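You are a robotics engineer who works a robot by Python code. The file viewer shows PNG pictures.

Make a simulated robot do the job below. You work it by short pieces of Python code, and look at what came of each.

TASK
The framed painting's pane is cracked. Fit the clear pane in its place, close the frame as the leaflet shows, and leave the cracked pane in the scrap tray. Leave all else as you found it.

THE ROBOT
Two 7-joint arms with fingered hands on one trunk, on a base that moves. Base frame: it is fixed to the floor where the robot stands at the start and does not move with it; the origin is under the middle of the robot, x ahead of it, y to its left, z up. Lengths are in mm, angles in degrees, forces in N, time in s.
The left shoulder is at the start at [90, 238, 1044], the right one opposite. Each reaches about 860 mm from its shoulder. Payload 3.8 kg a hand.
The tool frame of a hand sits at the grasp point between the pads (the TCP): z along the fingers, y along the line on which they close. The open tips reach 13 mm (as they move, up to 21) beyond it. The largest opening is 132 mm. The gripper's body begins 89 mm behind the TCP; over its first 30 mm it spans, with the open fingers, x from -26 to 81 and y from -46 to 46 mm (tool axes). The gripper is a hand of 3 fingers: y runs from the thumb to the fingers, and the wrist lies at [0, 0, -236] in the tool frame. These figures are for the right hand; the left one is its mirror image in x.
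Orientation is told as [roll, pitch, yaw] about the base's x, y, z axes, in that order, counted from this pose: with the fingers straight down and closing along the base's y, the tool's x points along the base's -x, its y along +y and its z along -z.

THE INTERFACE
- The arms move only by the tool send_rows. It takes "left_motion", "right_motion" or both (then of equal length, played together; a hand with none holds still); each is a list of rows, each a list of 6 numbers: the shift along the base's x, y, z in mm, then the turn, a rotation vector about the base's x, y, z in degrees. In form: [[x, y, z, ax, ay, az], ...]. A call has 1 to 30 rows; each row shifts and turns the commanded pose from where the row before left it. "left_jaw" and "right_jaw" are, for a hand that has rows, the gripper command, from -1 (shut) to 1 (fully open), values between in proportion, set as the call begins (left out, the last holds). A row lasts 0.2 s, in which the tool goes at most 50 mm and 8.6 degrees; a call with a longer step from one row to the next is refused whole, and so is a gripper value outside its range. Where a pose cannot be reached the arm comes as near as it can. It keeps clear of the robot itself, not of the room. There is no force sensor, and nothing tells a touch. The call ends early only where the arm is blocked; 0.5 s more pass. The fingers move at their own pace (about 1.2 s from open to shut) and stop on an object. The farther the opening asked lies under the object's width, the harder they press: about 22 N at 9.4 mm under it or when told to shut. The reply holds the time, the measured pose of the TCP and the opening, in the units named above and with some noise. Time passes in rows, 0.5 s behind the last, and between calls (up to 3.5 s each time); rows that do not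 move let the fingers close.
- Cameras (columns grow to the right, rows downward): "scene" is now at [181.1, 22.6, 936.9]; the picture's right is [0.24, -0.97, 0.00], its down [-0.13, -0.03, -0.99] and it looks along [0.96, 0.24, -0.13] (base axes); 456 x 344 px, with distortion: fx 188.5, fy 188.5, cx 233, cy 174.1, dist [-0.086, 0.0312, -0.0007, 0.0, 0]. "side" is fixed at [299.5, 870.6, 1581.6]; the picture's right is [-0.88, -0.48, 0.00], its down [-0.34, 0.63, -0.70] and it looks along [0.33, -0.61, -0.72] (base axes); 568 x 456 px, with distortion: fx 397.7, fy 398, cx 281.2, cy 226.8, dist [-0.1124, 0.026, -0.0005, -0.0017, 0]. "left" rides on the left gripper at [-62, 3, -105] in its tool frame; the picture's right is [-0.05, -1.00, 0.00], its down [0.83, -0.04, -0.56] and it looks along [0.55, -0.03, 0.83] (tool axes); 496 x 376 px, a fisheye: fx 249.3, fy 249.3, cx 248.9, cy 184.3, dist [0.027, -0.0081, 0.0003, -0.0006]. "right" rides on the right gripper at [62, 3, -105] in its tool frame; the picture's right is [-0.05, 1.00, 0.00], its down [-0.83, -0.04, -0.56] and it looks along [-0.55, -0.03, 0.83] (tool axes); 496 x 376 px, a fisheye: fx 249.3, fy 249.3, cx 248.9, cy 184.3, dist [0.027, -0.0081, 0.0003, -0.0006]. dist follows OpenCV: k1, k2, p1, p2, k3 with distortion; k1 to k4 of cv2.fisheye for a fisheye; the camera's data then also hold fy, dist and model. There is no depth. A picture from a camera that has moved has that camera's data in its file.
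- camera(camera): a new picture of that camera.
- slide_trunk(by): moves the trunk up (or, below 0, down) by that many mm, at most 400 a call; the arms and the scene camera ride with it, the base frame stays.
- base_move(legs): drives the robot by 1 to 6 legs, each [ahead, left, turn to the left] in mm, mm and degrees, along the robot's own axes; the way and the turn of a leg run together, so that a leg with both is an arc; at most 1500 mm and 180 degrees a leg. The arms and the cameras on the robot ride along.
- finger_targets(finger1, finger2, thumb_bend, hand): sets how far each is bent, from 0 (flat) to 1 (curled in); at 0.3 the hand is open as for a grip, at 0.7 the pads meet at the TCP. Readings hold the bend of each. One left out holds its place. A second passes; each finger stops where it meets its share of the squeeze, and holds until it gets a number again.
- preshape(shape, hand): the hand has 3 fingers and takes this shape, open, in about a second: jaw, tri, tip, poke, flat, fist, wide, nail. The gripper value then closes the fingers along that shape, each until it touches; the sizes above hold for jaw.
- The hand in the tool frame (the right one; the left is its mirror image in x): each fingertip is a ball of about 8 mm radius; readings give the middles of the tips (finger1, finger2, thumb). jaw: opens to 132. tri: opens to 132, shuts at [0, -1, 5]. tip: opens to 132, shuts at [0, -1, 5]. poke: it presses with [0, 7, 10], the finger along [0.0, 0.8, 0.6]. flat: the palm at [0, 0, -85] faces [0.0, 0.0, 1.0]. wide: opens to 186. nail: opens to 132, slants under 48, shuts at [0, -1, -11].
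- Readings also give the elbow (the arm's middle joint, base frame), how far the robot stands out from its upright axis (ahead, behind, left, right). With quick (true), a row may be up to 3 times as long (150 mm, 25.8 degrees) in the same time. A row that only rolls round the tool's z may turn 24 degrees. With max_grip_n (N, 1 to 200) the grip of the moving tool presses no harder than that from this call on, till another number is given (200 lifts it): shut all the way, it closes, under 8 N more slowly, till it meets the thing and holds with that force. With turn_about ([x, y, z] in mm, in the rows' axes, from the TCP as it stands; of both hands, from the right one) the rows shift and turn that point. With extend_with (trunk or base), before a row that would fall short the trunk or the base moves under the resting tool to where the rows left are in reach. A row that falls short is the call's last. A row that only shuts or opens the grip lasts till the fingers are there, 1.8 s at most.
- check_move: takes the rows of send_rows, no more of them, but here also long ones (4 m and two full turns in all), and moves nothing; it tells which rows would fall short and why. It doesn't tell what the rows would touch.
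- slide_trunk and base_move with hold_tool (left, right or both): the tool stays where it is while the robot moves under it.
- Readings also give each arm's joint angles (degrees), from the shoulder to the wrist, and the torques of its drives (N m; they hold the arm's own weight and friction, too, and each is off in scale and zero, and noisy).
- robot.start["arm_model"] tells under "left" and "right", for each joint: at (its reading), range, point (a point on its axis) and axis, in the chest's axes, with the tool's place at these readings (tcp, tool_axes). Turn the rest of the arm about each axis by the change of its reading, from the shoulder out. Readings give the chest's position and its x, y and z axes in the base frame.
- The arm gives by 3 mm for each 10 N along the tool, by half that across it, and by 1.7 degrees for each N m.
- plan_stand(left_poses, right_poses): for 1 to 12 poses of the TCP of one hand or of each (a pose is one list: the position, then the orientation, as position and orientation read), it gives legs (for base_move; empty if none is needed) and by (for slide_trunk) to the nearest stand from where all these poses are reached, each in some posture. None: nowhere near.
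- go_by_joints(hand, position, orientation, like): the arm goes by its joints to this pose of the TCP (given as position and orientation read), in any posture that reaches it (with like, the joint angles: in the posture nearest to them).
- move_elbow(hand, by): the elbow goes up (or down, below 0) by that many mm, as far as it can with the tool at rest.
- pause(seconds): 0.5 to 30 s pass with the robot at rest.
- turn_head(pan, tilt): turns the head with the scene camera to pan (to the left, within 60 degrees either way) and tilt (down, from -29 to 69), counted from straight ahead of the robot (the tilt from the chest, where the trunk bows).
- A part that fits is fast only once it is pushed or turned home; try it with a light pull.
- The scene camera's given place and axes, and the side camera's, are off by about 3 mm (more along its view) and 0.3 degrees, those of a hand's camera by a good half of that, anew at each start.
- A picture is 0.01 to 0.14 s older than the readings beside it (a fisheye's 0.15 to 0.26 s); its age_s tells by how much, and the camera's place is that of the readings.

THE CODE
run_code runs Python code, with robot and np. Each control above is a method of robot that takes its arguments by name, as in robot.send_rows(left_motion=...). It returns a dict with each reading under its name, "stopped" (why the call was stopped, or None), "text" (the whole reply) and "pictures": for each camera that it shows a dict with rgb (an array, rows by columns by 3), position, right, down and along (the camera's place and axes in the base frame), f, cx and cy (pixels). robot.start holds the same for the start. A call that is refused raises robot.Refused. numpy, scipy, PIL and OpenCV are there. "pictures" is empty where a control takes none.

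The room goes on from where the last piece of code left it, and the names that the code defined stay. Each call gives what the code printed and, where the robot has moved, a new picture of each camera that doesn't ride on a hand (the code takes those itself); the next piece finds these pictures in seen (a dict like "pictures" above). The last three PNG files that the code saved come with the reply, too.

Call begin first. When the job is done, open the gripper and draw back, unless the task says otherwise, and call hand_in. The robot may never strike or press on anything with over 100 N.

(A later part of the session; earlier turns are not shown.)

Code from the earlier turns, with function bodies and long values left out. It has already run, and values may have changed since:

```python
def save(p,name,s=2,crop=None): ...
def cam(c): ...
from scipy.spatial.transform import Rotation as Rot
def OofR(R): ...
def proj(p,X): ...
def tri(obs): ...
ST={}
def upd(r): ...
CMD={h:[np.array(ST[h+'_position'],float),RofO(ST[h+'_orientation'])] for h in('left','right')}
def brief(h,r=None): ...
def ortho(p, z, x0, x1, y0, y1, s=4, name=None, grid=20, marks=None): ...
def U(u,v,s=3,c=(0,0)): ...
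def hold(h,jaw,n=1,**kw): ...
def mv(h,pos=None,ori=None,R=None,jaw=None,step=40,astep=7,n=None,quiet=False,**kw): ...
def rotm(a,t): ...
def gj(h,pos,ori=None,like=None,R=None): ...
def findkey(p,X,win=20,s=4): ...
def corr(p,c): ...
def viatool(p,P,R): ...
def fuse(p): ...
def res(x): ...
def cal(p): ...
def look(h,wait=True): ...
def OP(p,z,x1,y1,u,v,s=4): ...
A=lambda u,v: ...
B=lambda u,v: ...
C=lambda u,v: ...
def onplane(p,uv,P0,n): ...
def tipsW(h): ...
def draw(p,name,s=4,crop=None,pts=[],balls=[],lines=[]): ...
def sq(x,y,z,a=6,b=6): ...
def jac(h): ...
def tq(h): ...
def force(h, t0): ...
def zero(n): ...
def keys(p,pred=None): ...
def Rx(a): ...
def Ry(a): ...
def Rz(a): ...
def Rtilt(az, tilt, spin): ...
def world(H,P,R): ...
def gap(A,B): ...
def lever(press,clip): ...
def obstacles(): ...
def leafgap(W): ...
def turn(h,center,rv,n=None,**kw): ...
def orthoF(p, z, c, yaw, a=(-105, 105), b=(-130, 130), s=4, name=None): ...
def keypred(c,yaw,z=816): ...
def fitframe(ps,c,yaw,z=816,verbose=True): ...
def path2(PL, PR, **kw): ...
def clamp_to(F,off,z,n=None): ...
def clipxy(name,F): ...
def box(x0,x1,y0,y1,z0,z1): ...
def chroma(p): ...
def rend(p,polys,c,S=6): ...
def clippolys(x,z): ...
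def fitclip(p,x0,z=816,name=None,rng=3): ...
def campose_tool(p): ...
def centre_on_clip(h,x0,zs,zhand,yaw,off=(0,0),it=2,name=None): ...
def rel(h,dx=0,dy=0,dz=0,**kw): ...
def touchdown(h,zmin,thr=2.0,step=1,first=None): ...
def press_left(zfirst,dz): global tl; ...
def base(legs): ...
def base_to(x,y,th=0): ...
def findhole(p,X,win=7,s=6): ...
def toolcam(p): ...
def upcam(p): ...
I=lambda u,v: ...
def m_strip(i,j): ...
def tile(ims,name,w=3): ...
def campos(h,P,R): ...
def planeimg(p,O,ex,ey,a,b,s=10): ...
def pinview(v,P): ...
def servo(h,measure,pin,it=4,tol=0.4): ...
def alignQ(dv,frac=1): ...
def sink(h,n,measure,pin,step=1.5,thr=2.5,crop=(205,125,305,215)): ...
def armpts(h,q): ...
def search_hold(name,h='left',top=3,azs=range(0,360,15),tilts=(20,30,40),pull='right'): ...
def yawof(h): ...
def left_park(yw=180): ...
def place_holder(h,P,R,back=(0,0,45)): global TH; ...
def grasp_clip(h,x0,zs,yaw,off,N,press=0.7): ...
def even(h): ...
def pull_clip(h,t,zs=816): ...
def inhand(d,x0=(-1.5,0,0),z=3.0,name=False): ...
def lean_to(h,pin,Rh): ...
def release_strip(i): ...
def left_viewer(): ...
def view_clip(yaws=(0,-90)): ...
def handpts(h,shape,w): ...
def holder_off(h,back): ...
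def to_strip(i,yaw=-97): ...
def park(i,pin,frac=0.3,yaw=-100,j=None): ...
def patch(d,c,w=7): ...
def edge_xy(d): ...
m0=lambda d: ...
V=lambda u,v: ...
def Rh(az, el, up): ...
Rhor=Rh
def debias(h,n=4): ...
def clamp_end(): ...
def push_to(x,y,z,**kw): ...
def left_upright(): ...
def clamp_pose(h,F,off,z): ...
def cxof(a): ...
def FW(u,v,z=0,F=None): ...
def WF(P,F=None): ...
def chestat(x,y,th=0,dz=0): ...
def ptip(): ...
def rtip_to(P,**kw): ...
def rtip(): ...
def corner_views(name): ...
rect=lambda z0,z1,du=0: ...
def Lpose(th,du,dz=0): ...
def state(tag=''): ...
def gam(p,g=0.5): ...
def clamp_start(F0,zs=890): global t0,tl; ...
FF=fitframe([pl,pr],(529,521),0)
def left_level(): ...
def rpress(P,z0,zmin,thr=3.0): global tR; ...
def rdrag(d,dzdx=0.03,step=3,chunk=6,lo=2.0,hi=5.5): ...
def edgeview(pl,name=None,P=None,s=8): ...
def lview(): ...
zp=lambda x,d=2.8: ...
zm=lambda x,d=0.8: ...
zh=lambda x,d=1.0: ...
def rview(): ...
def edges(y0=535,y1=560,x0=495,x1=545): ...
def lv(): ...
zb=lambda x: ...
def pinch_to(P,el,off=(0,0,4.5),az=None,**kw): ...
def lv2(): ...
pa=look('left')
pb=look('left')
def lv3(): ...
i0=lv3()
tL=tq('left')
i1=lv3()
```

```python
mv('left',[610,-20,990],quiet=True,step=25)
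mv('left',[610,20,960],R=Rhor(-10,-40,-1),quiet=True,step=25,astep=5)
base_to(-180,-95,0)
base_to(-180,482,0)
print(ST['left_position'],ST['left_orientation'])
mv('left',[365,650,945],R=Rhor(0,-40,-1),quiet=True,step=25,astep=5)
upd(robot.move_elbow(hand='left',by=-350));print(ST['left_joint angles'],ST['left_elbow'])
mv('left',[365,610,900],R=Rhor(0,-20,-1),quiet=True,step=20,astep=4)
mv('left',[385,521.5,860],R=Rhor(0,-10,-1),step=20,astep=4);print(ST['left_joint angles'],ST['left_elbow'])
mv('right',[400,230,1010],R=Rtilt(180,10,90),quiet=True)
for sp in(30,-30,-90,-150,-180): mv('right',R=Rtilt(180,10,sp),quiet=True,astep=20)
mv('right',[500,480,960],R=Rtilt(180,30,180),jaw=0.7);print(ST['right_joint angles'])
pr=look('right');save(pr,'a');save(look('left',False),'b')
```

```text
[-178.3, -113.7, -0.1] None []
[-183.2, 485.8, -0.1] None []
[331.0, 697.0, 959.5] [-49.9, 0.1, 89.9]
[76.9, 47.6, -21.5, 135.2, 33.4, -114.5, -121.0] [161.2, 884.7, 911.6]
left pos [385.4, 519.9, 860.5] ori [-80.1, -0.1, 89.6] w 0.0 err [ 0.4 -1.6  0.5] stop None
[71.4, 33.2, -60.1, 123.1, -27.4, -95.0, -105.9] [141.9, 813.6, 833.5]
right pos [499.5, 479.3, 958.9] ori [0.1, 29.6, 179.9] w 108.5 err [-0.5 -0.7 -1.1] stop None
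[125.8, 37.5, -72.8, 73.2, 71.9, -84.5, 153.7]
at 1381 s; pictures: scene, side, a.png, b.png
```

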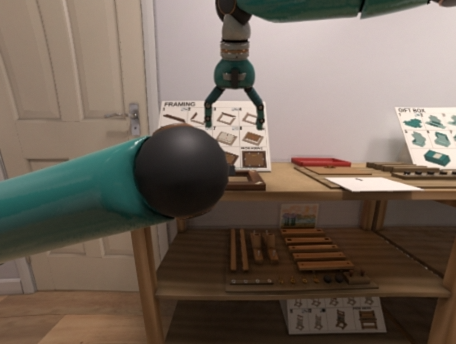

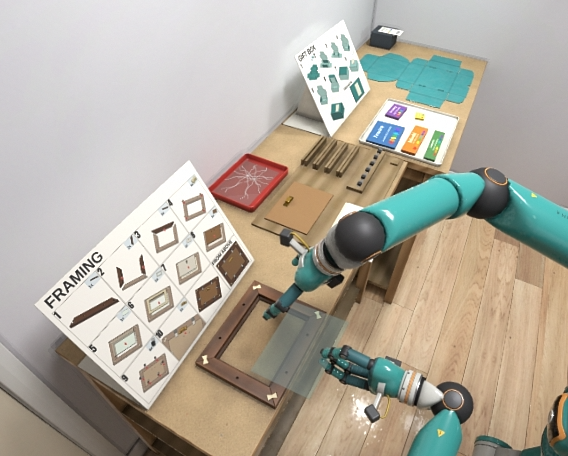

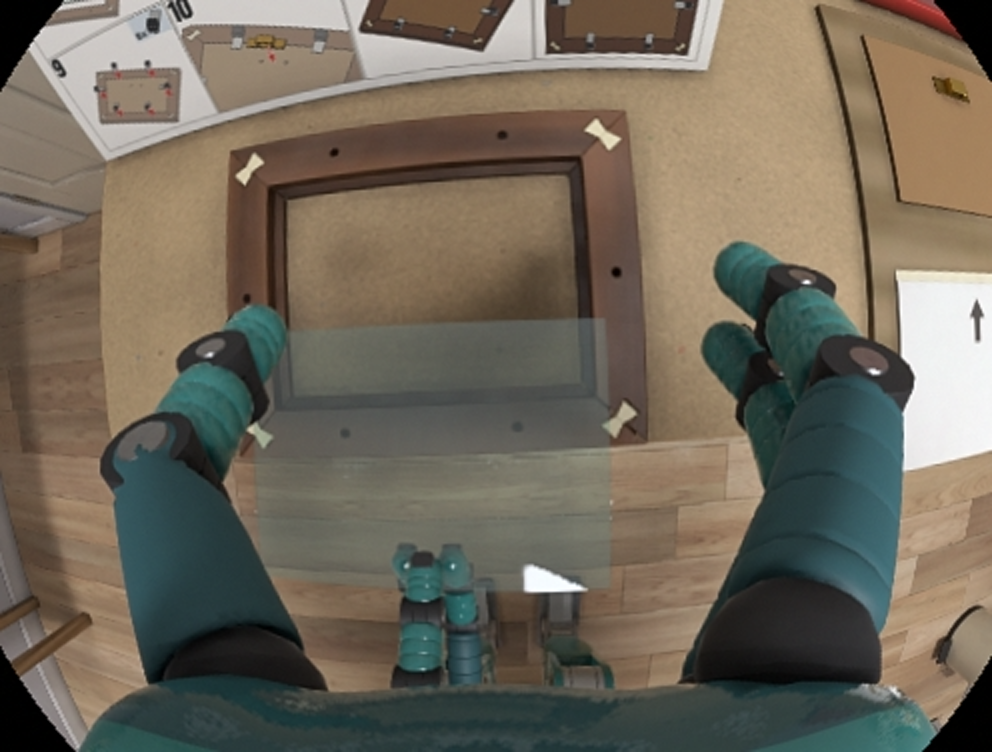

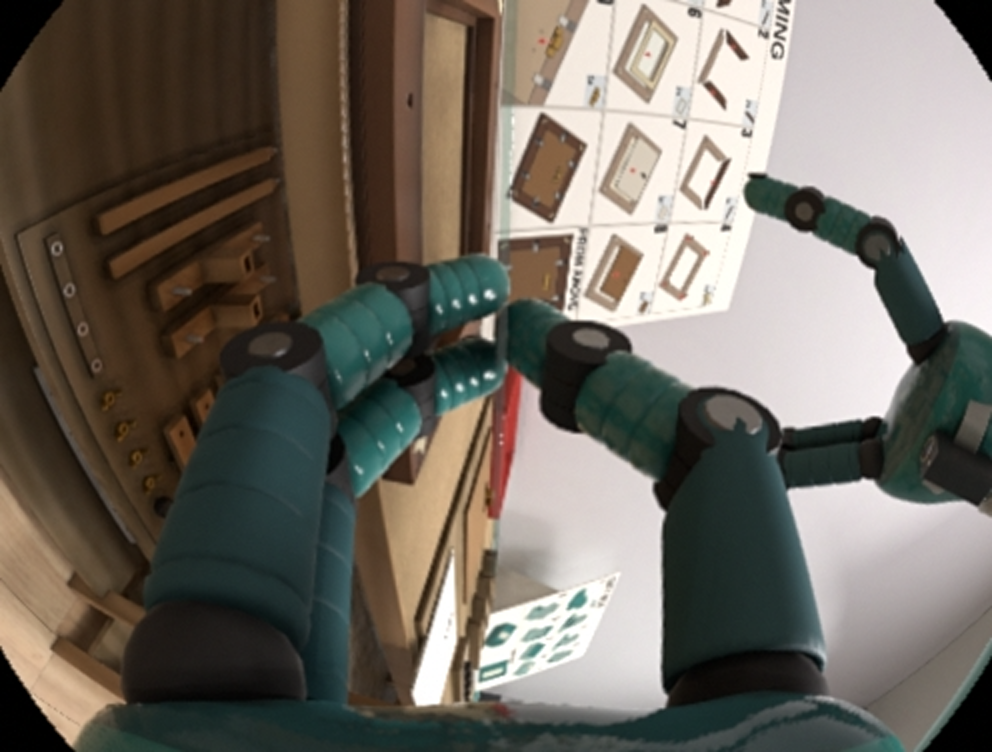

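```python
debias('left')
mv('left',[414,521.5,845],R=Rhor(0,-10,-1),step=10,quiet=True)
mv('right',[492,518,880],jaw=1.0,quiet=True)
pr=look('right');save(pr,'a')
Fm=fitframe([pr],FF[:2],FF[2])
tile([ortho(pr,816,500,610,595,645,8,None,5),ortho(pr,816,500,610,398,448,8,None,5),ortho(pr,822,500,610,595,645,8,None,5),ortho(pr,822,500,610,398,448,8,None,5)],'b',4)
draw(gam(look('left',False),.7),'c',4,(190,0,320,300))
```

```text
left bias [ 0.   -0.92  0.1 ]
frame [526.8  520.99   0.33] n 2 res [-0.   0.1  0.  -0.1]
at 1386 s; pictures: scene, side, a.png, b.png, c.png
```

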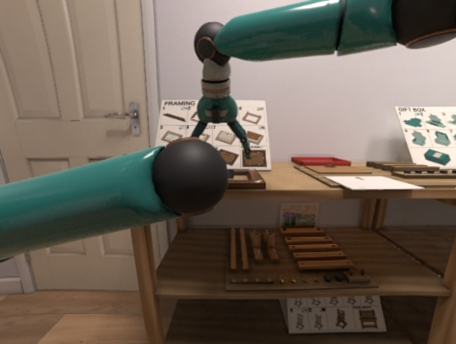

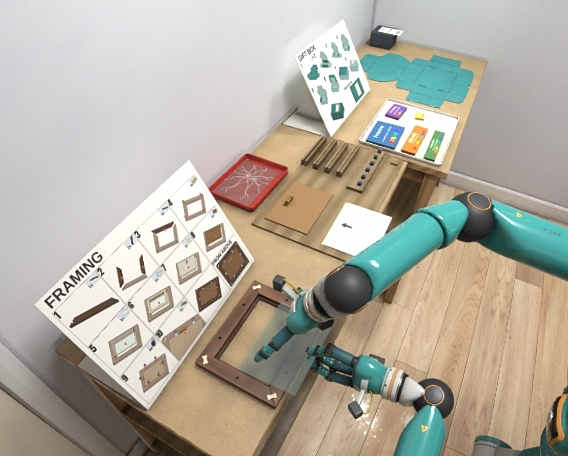

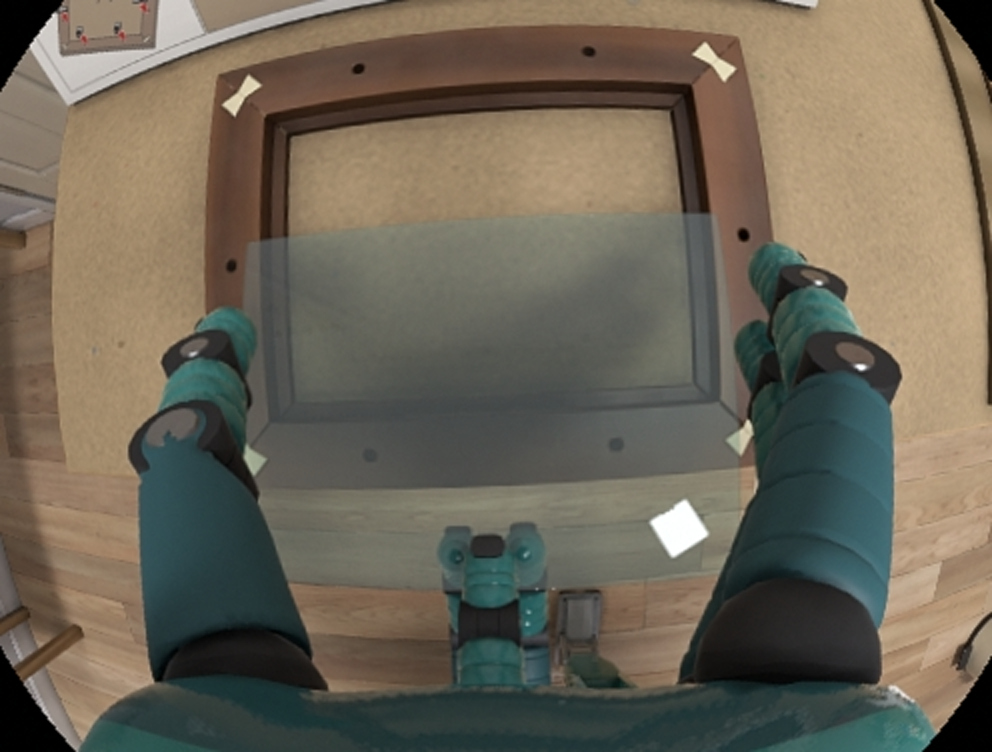

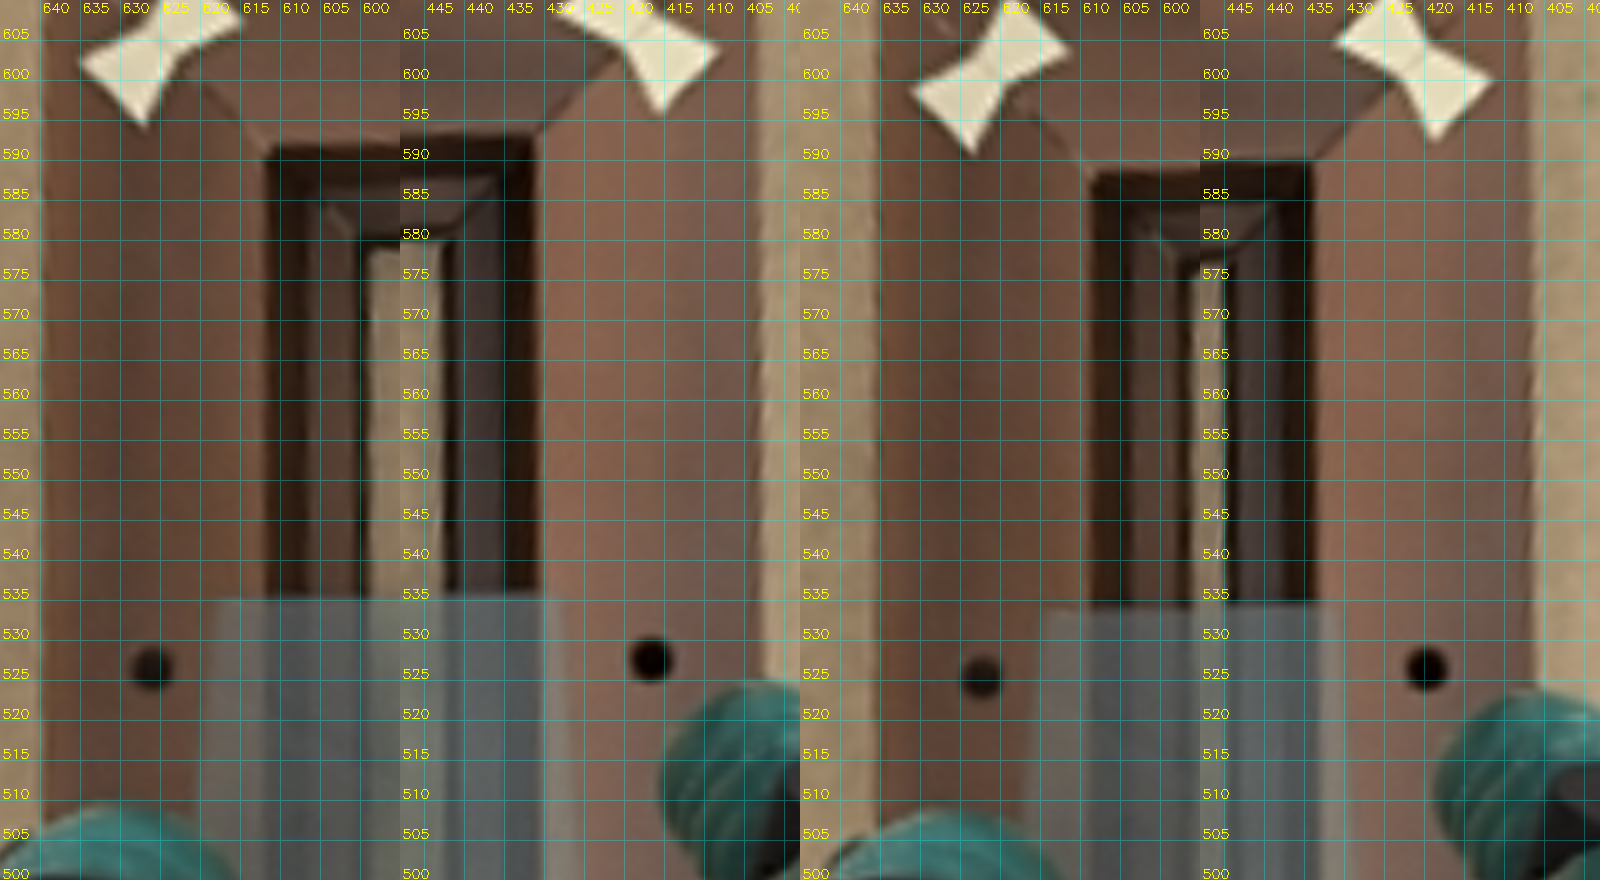

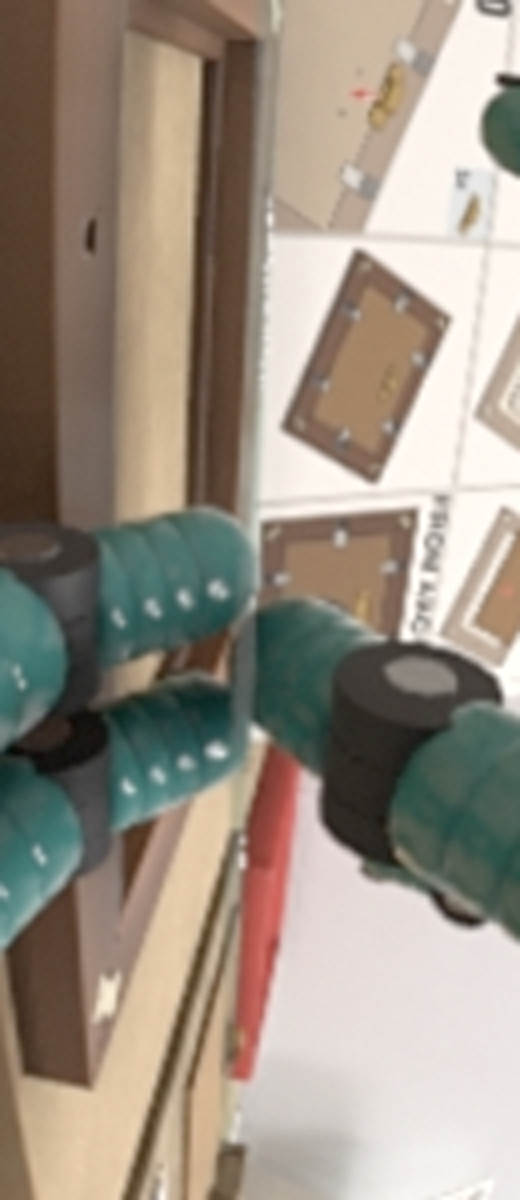

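```python
def cornerview(name='b',z=816,x0=490,x1=560,F=FF):
    pr=look('right');im=[ortho(pr,z,x0,x1,F[1]+75,F[1]+110,12,None,5),ortho(pr,z,x0,x1,F[1]-110,F[1]-75,12,None,5)]
    if name: tile(im,name,2)
    return np.hstack(im)
mv('left',[414,519.6,838.5],R=Rhor(0.1,-10,-1),step=3,quiet=True)
cornerview()
```

```text
at 1387 s; pictures: scene, side, b.png
```

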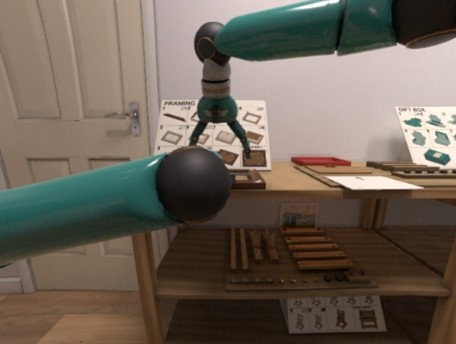

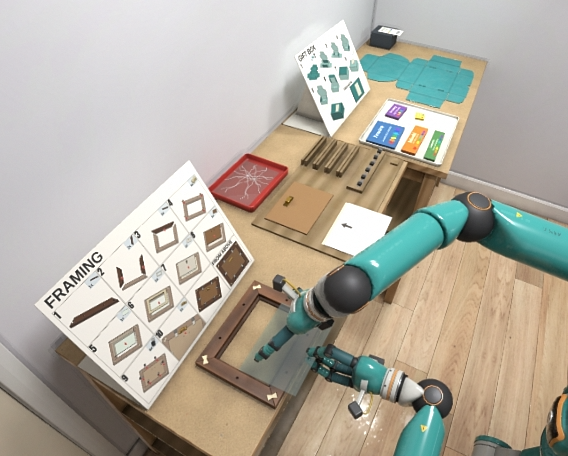

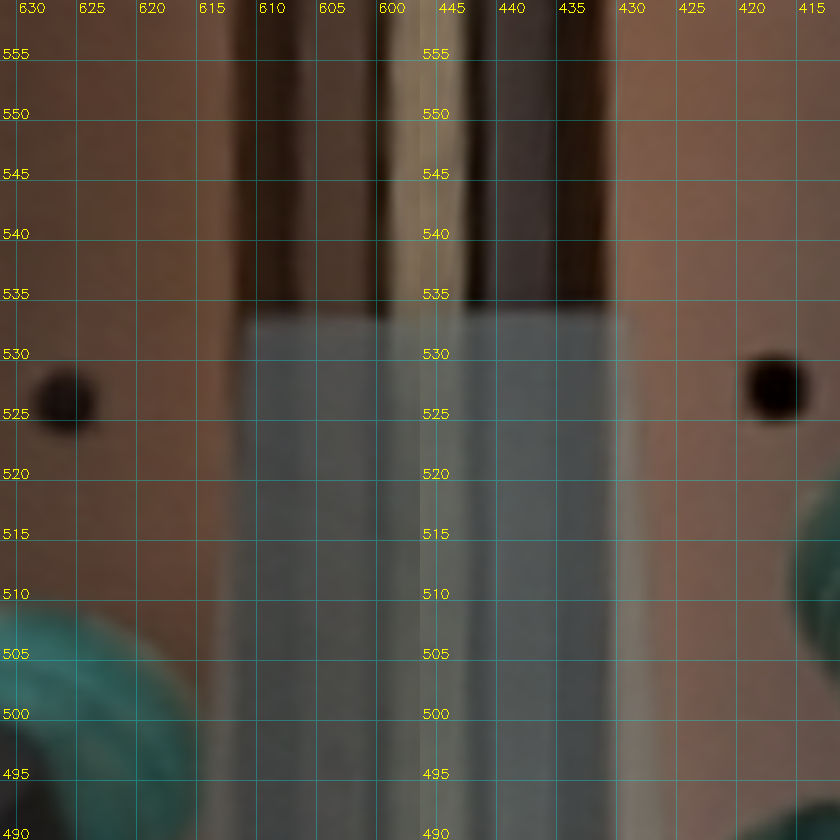

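```python
print(ST['left_position'],ST['left_orientation'])
rel('left',dy=1.2)
print(ST['left_position'],ST['left_orientation']);cornerview()
```

```text
[413.4, 519.2, 836.6] [-79.9, -0.1, 90.0]
[414.4, 521.3, 837.5] [-79.9, -0.1, 90.0]
at 1388 s; pictures: scene, side, b.png
```

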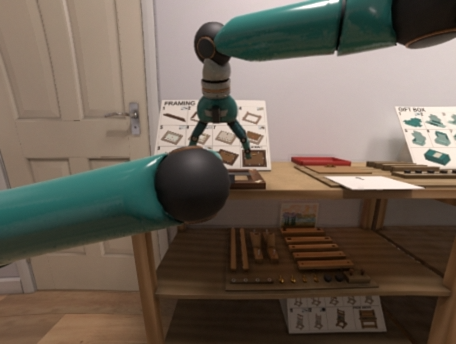

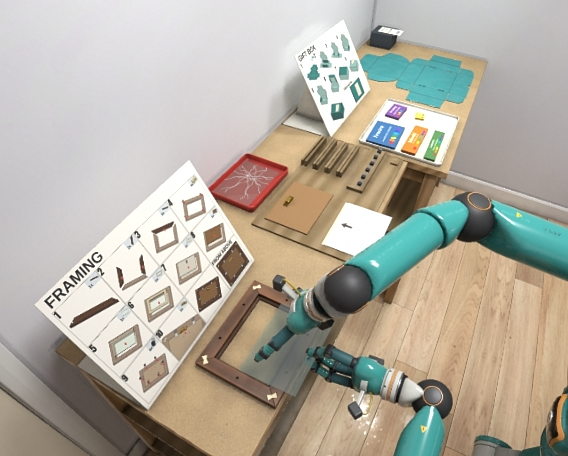

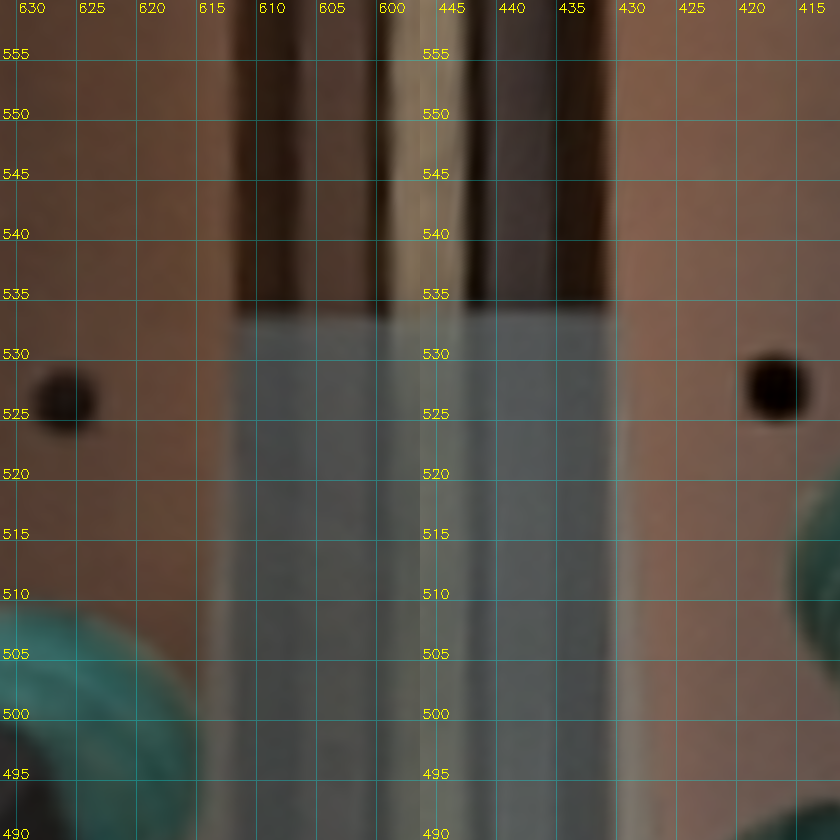

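```python
import inspect
brief('left'); brief('right')
print(CMD)
```

```text
left pos [414.4, 521.3, 837.4] ori [-79.9, -0.1, 90.0] w 0.0 err [ 0.4  0.5 -1.1] stop None
right pos [492.2, 516.0, 881.7] ori [0.3, 30.0, 180.0] w 131.7 err [ 0.2 -2.   1.7] stop None
{'left': [array([414. , 520.8, 838.5]), array([[ 0.  , -0.17,  0.98],
       [-1.  , -0.  ,  0.  ],
       [ 0.  , -0.98, -0.17]])], 'right': [array([492., 518., 880.]), array([[ 0.87, -0.  ,  0.5 ],
       [-0.  , -1.  , -0.  ],
       [ 0.5 ,  0.  , -0.87]])]}
at 1388 s; pictures: none, as the robot has not moved
```

```python
pr=look('right'); save(pr,'a',3)
cornerview('b')
ps=cam('side'); save(ps,'c',3)
```

```text
at 1389 s; pictures: scene, side, a.png, b.png, c.png
```

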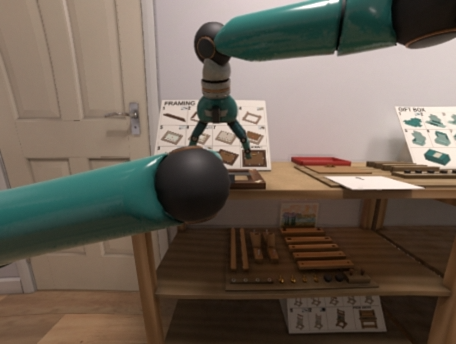

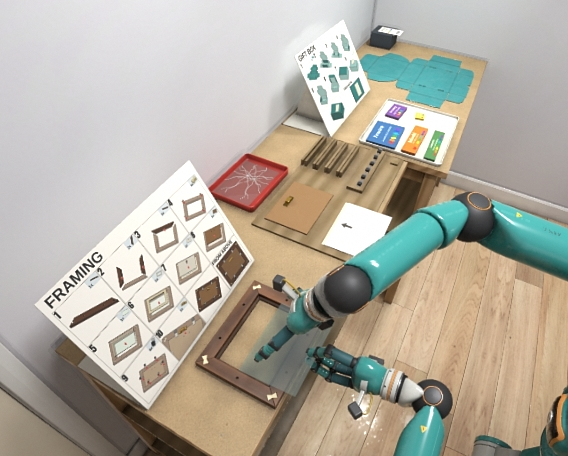

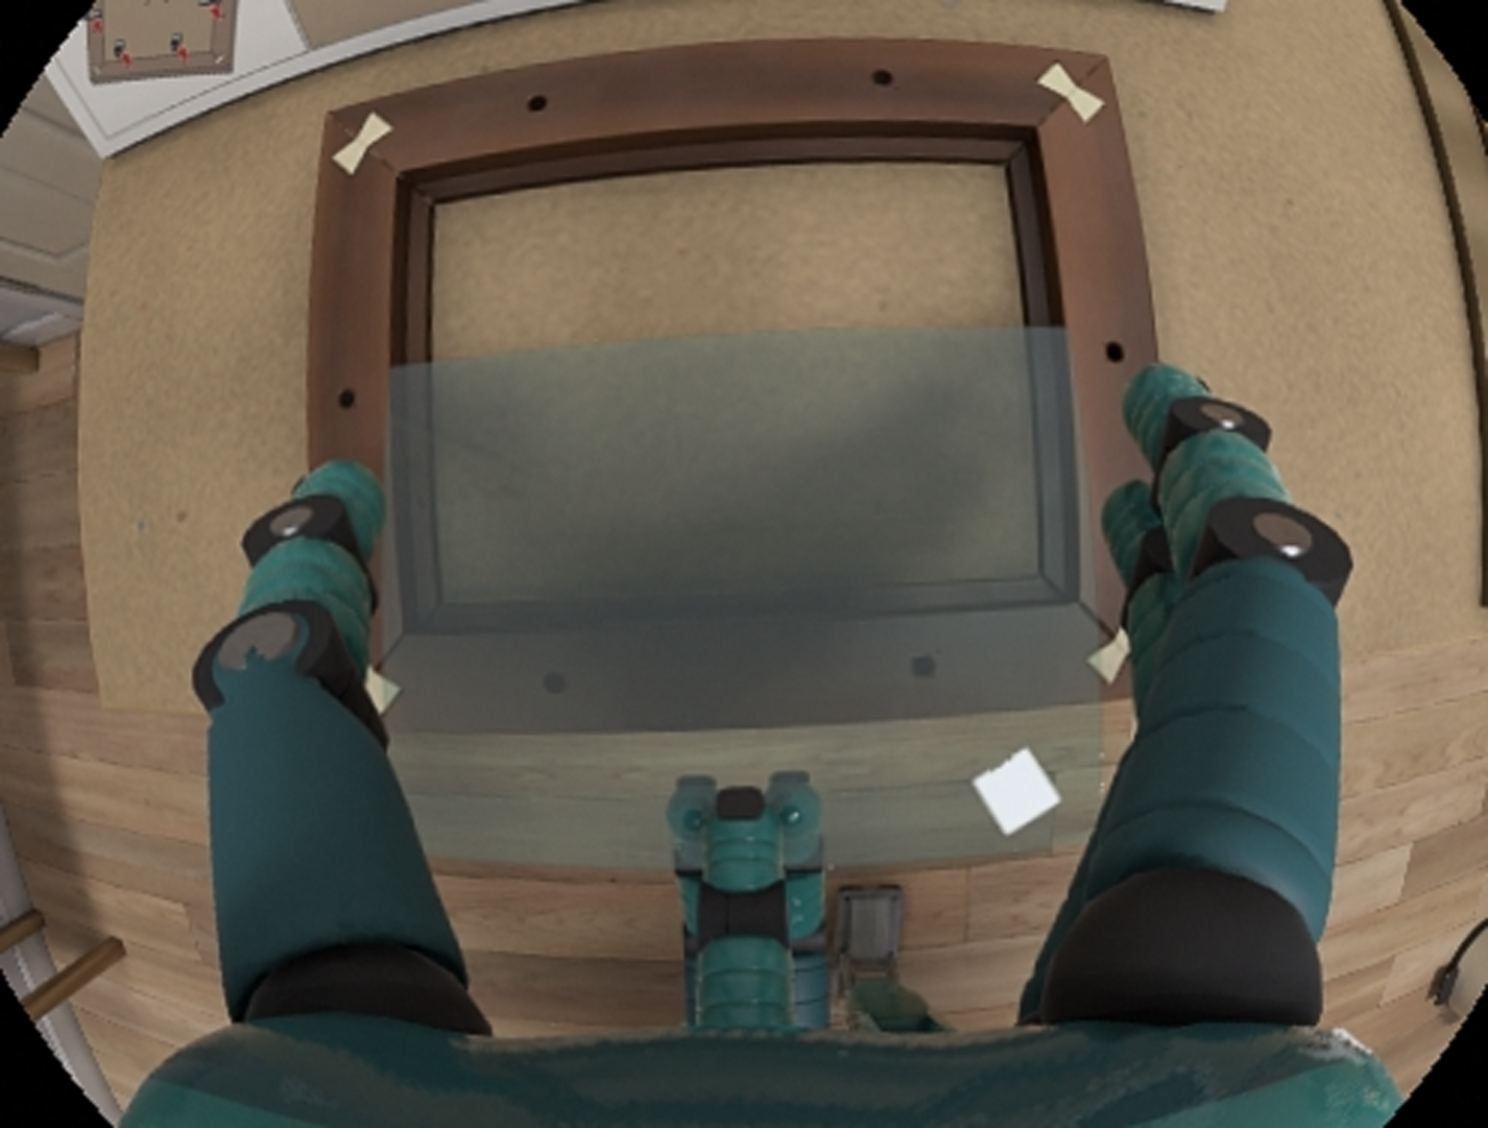

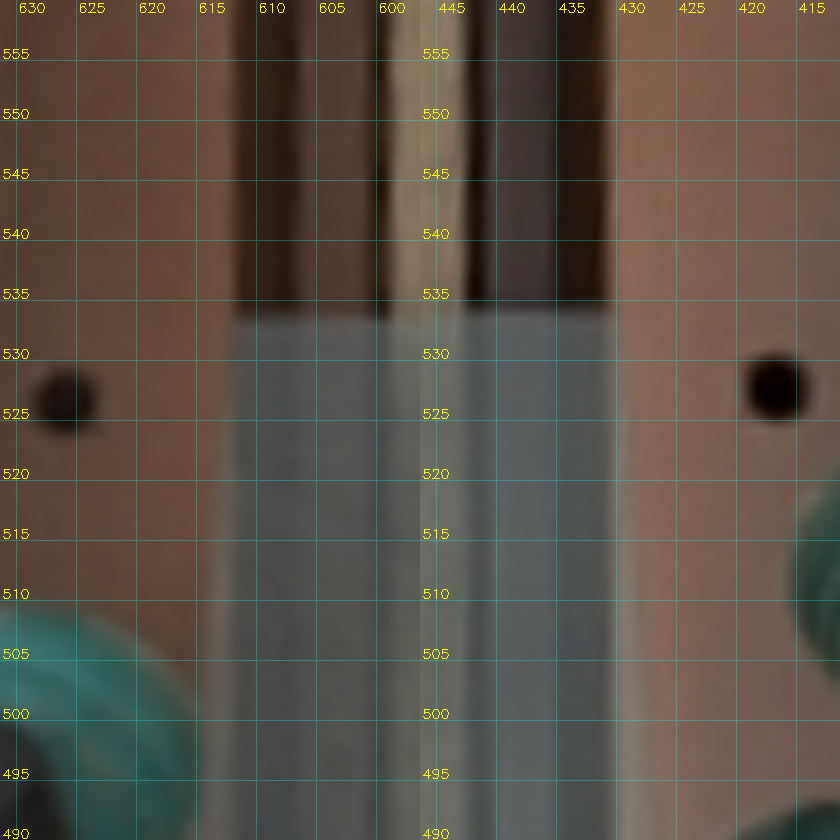

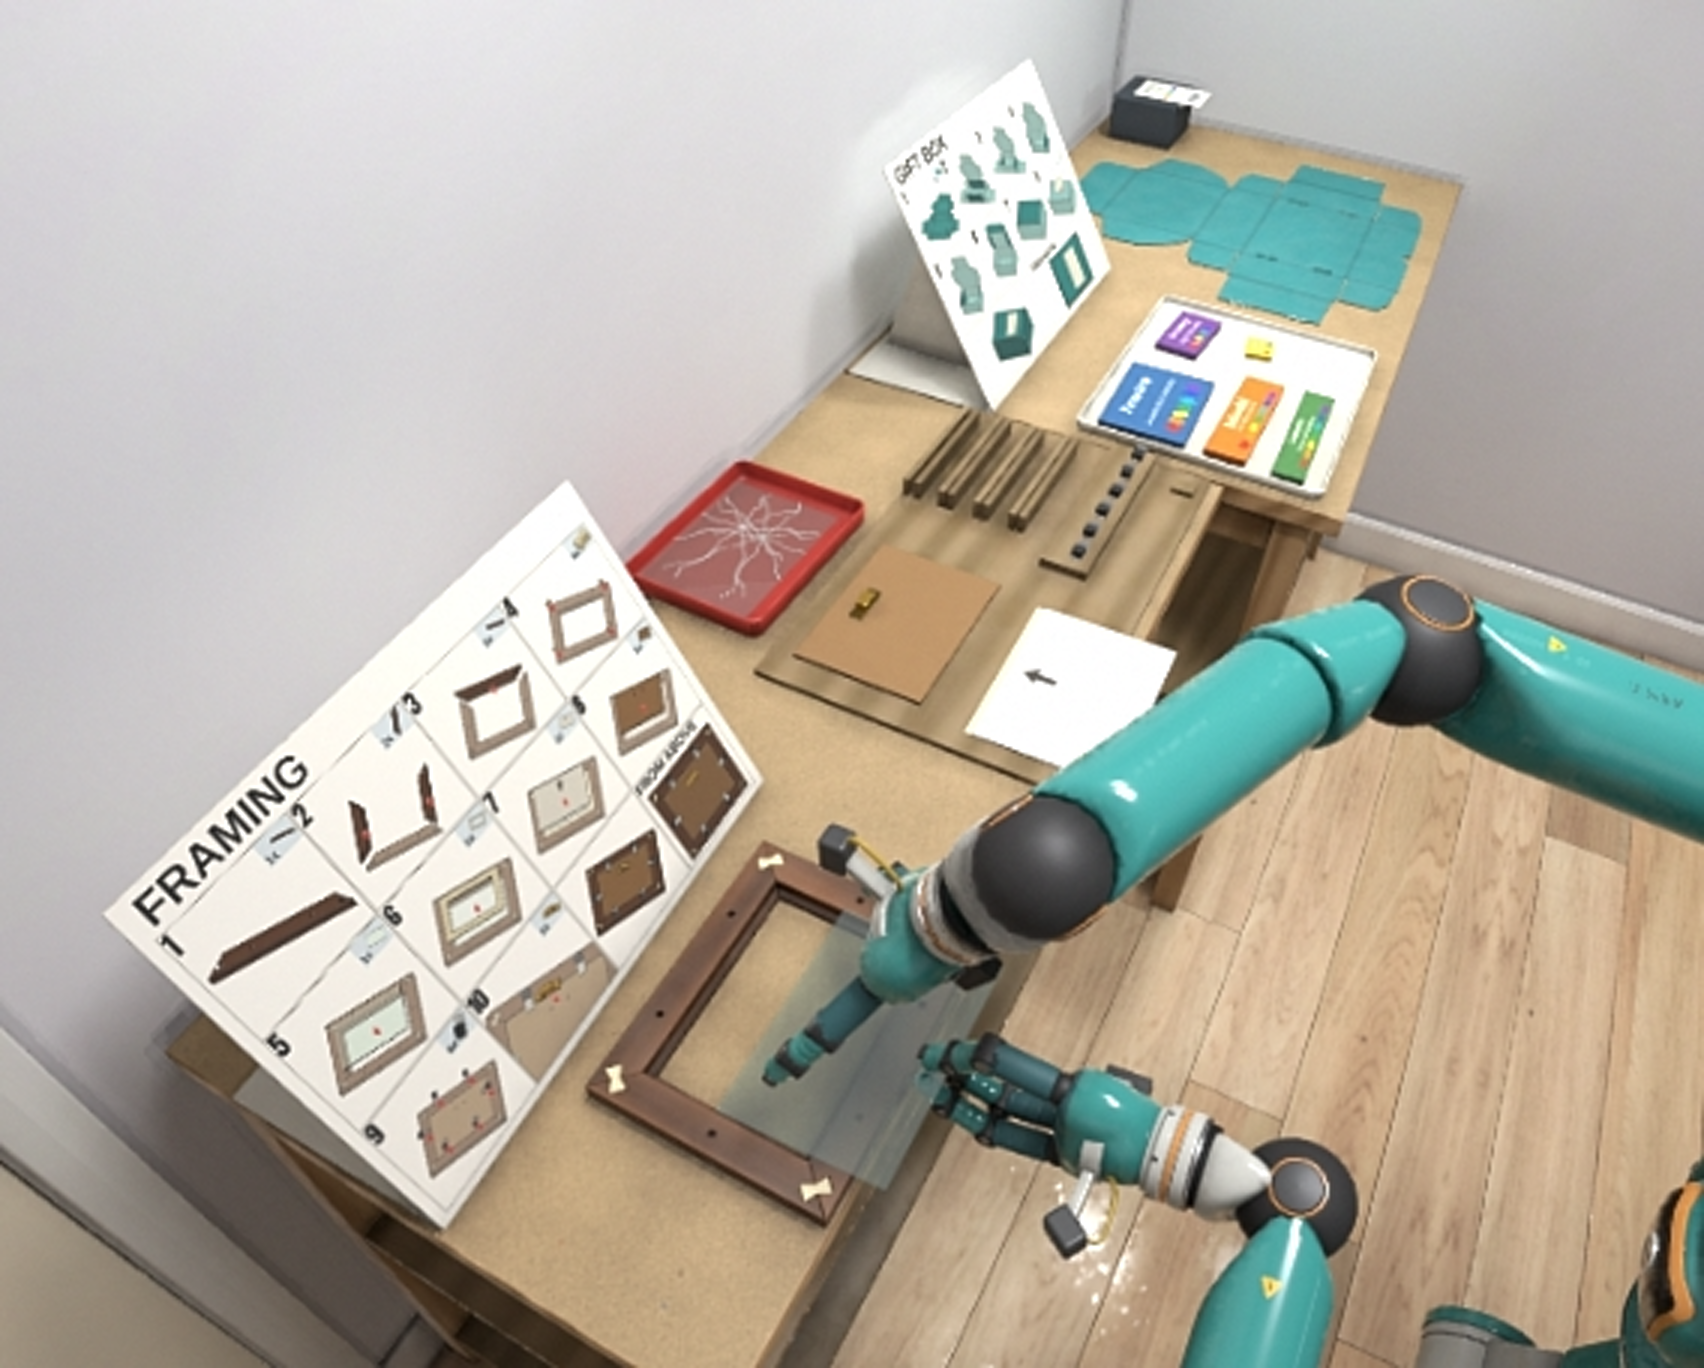

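```python
R0=CMD['left'][1].copy(); P0=CMD['left'][0].copy()
def rollR(R,a): # roll about tool z; a>0: left (+y) side goes down
    return Rot.from_rotvec(-R[:,2]*a,degrees=True).as_matrix()@R
Rr=rollR(R0,2.0)
print((Rr@R0.T)@np.array([0,90,0]))
mv('left',P0+[0,-1.5,3.5],R=Rr,n=3)
i0=cornerview(None)
mv('left',P0+[0,-1.5,-1.0],n=3)
i1=cornerview(None)
tile([i0,i1],'b',2)
```

```text
[-0.55 89.95 -3.09]
left pos [412.5, 519.3, 841.2] ori [-79.7, 1.7, 90.5] w 0.0 err [-1.5 -0.  -0.8] stop None
left pos [413.5, 519.2, 836.5] ori [-79.7, 1.7, 90.6] w 0.0 err [-0.5 -0.1 -1. ] stop None
at 1392 s; pictures: scene, side, b.png
```

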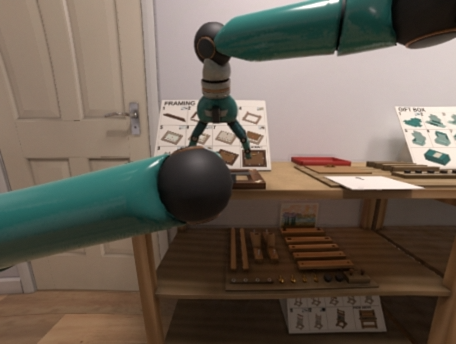

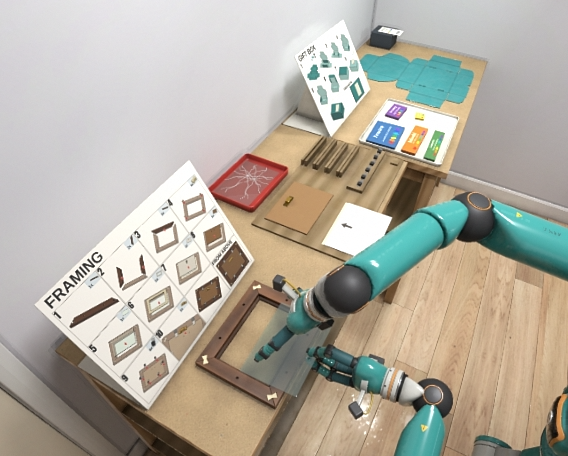

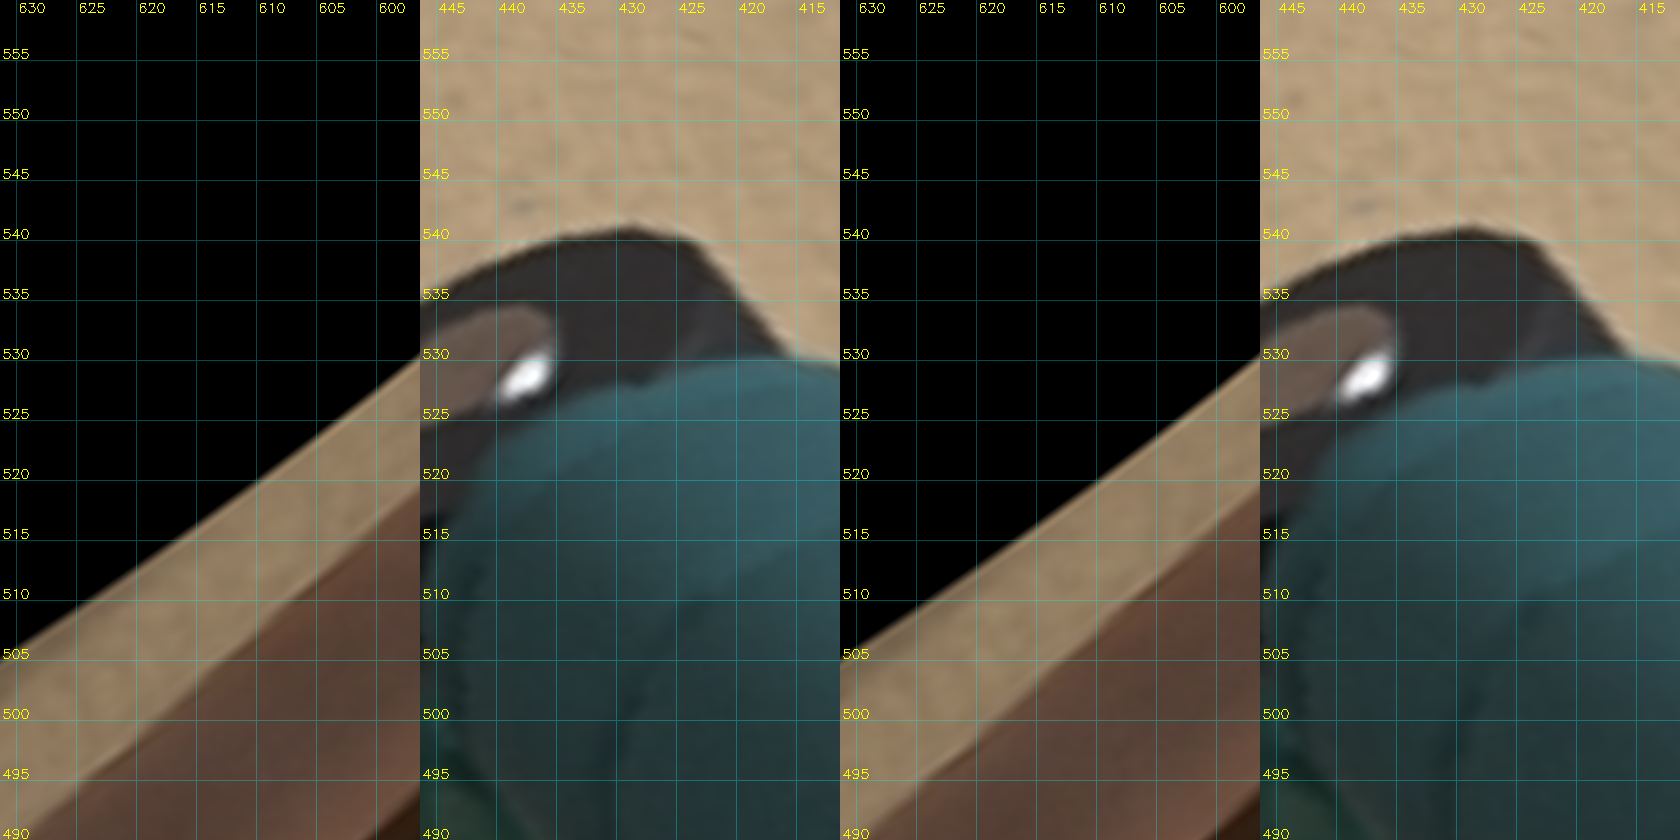

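```python
import types
used=set()
for k,v in list(globals().items()):
    if isinstance(v,types.FunctionType):
        for n in v.__code__.co_names:
            if n in globals() and not isinstance(globals()[n],(types.FunctionType,types.ModuleType,type)): used.add(n)
print(sorted(used))
```

```text
['AM', 'AZ', 'CAL', 'CL', 'CLC', 'CLIPM', 'CLIPS', 'CMD', 'F', 'FF', 'FX', 'FY', 'HANDYAW', 'HOLES', 'KEY', 'KL', 'MOUNT', 'O', 'OFF0', 'PARK', 'PL0', 'QL0', 'QR0', 'R0', 'RL0', 'RP', 'RR', 'RT', 'ST', 'T', 'TH', 'TIP', 'ZF', 'ZS', 'a', 'b', 'c', 'ims', 'piv', 'r_', 'ref', 'robot', 't0', 'tL', 'tR', 'tl', 'uh', 'vh', 'x']
at 1392 s; pictures: none, as the robot has not moved
```

```python
RPANE=R0.copy(); PPANE=P0.copy()
R0=np.diag([-1.,1.,-1.])
print(OofR(CMD['left'][1]),ST['left_orientation'],OofR(CMD['right'][1]),ST['right_orientation'])
cornerview('b');
```

```text
[-79.99   1.97  90.45] [-79.7, 1.7, 90.5] [  0.  30. 180.] [0.3, 30.0, 180.0]
at 1393 s; pictures: scene, side, b.png
```

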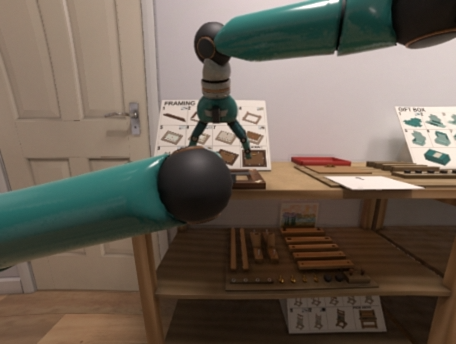

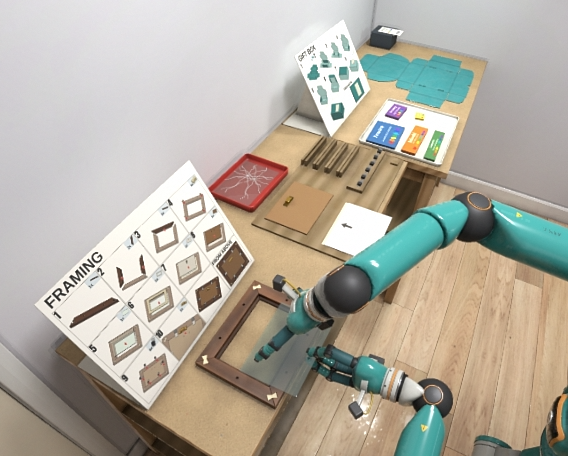

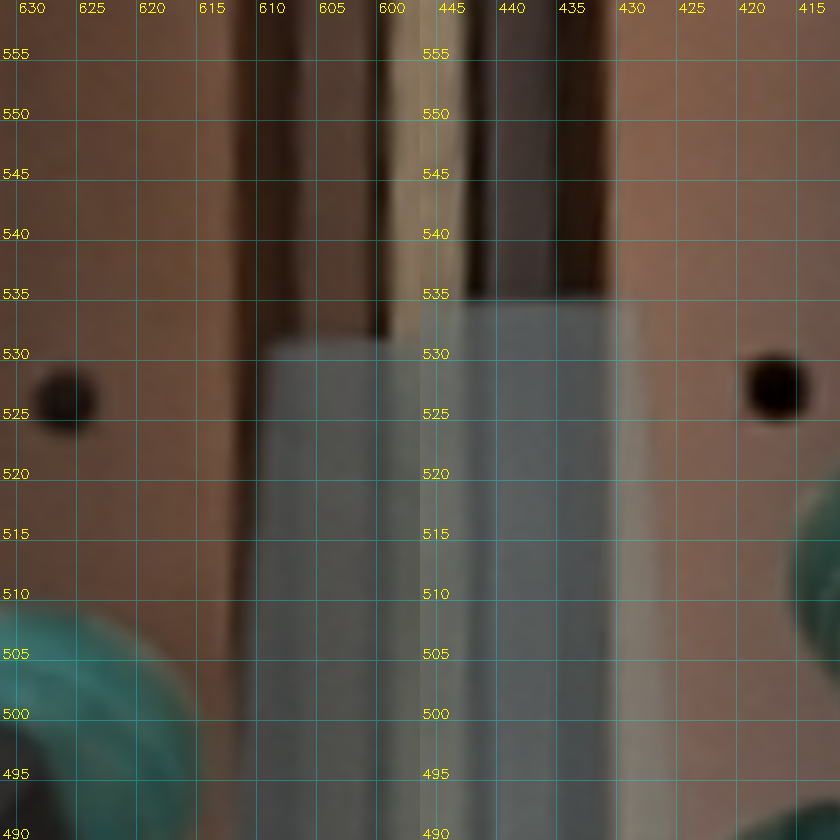

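```python
f0=force('left')
mv('left',PPANE+[0,0.5,-1.0],n=2)
i0=cornerview(None); print(force('left')-f0)
mv('left',PPANE+[0,0.5,-4.0],R=RPANE,n=4)
i1=cornerview(None); print(force('left')-f0)
tile([i0,i1],'b',2)
```

```text
Traceback (most recent call last):
  File "code188", line 1, in <module>
    f0=force('left')
TypeError: force() missing 1 required positional argument: 't0'
at 1393 s; pictures: none, as the robot has not moved
```

```python
tq0=tq('left')
mv('left',PPANE+[0,0.5,-1.0],n=2)
i0=cornerview(None); print(force('left',tq0))
mv('left',PPANE+[0,0.5,-4.0],R=RPANE,n=4)
i1=cornerview(None); print(force('left',tq0))
tile([i0,i1],'b',2)
```

```text
left pos [413.2, 521.2, 836.5] ori [-79.7, 1.7, 90.5] w 0.0 err [-0.8 -0.1 -1. ] stop None
[ 0.04 -0.08 -0.09]
left pos [413.2, 521.4, 835.0] ori [-80.1, 0.0, 90.2] w 0.0 err [-0.8  0.1  0.5] stop None
[-0.85  0.14 -0.07]
at 1395 s; pictures: scene, side, b.png
```

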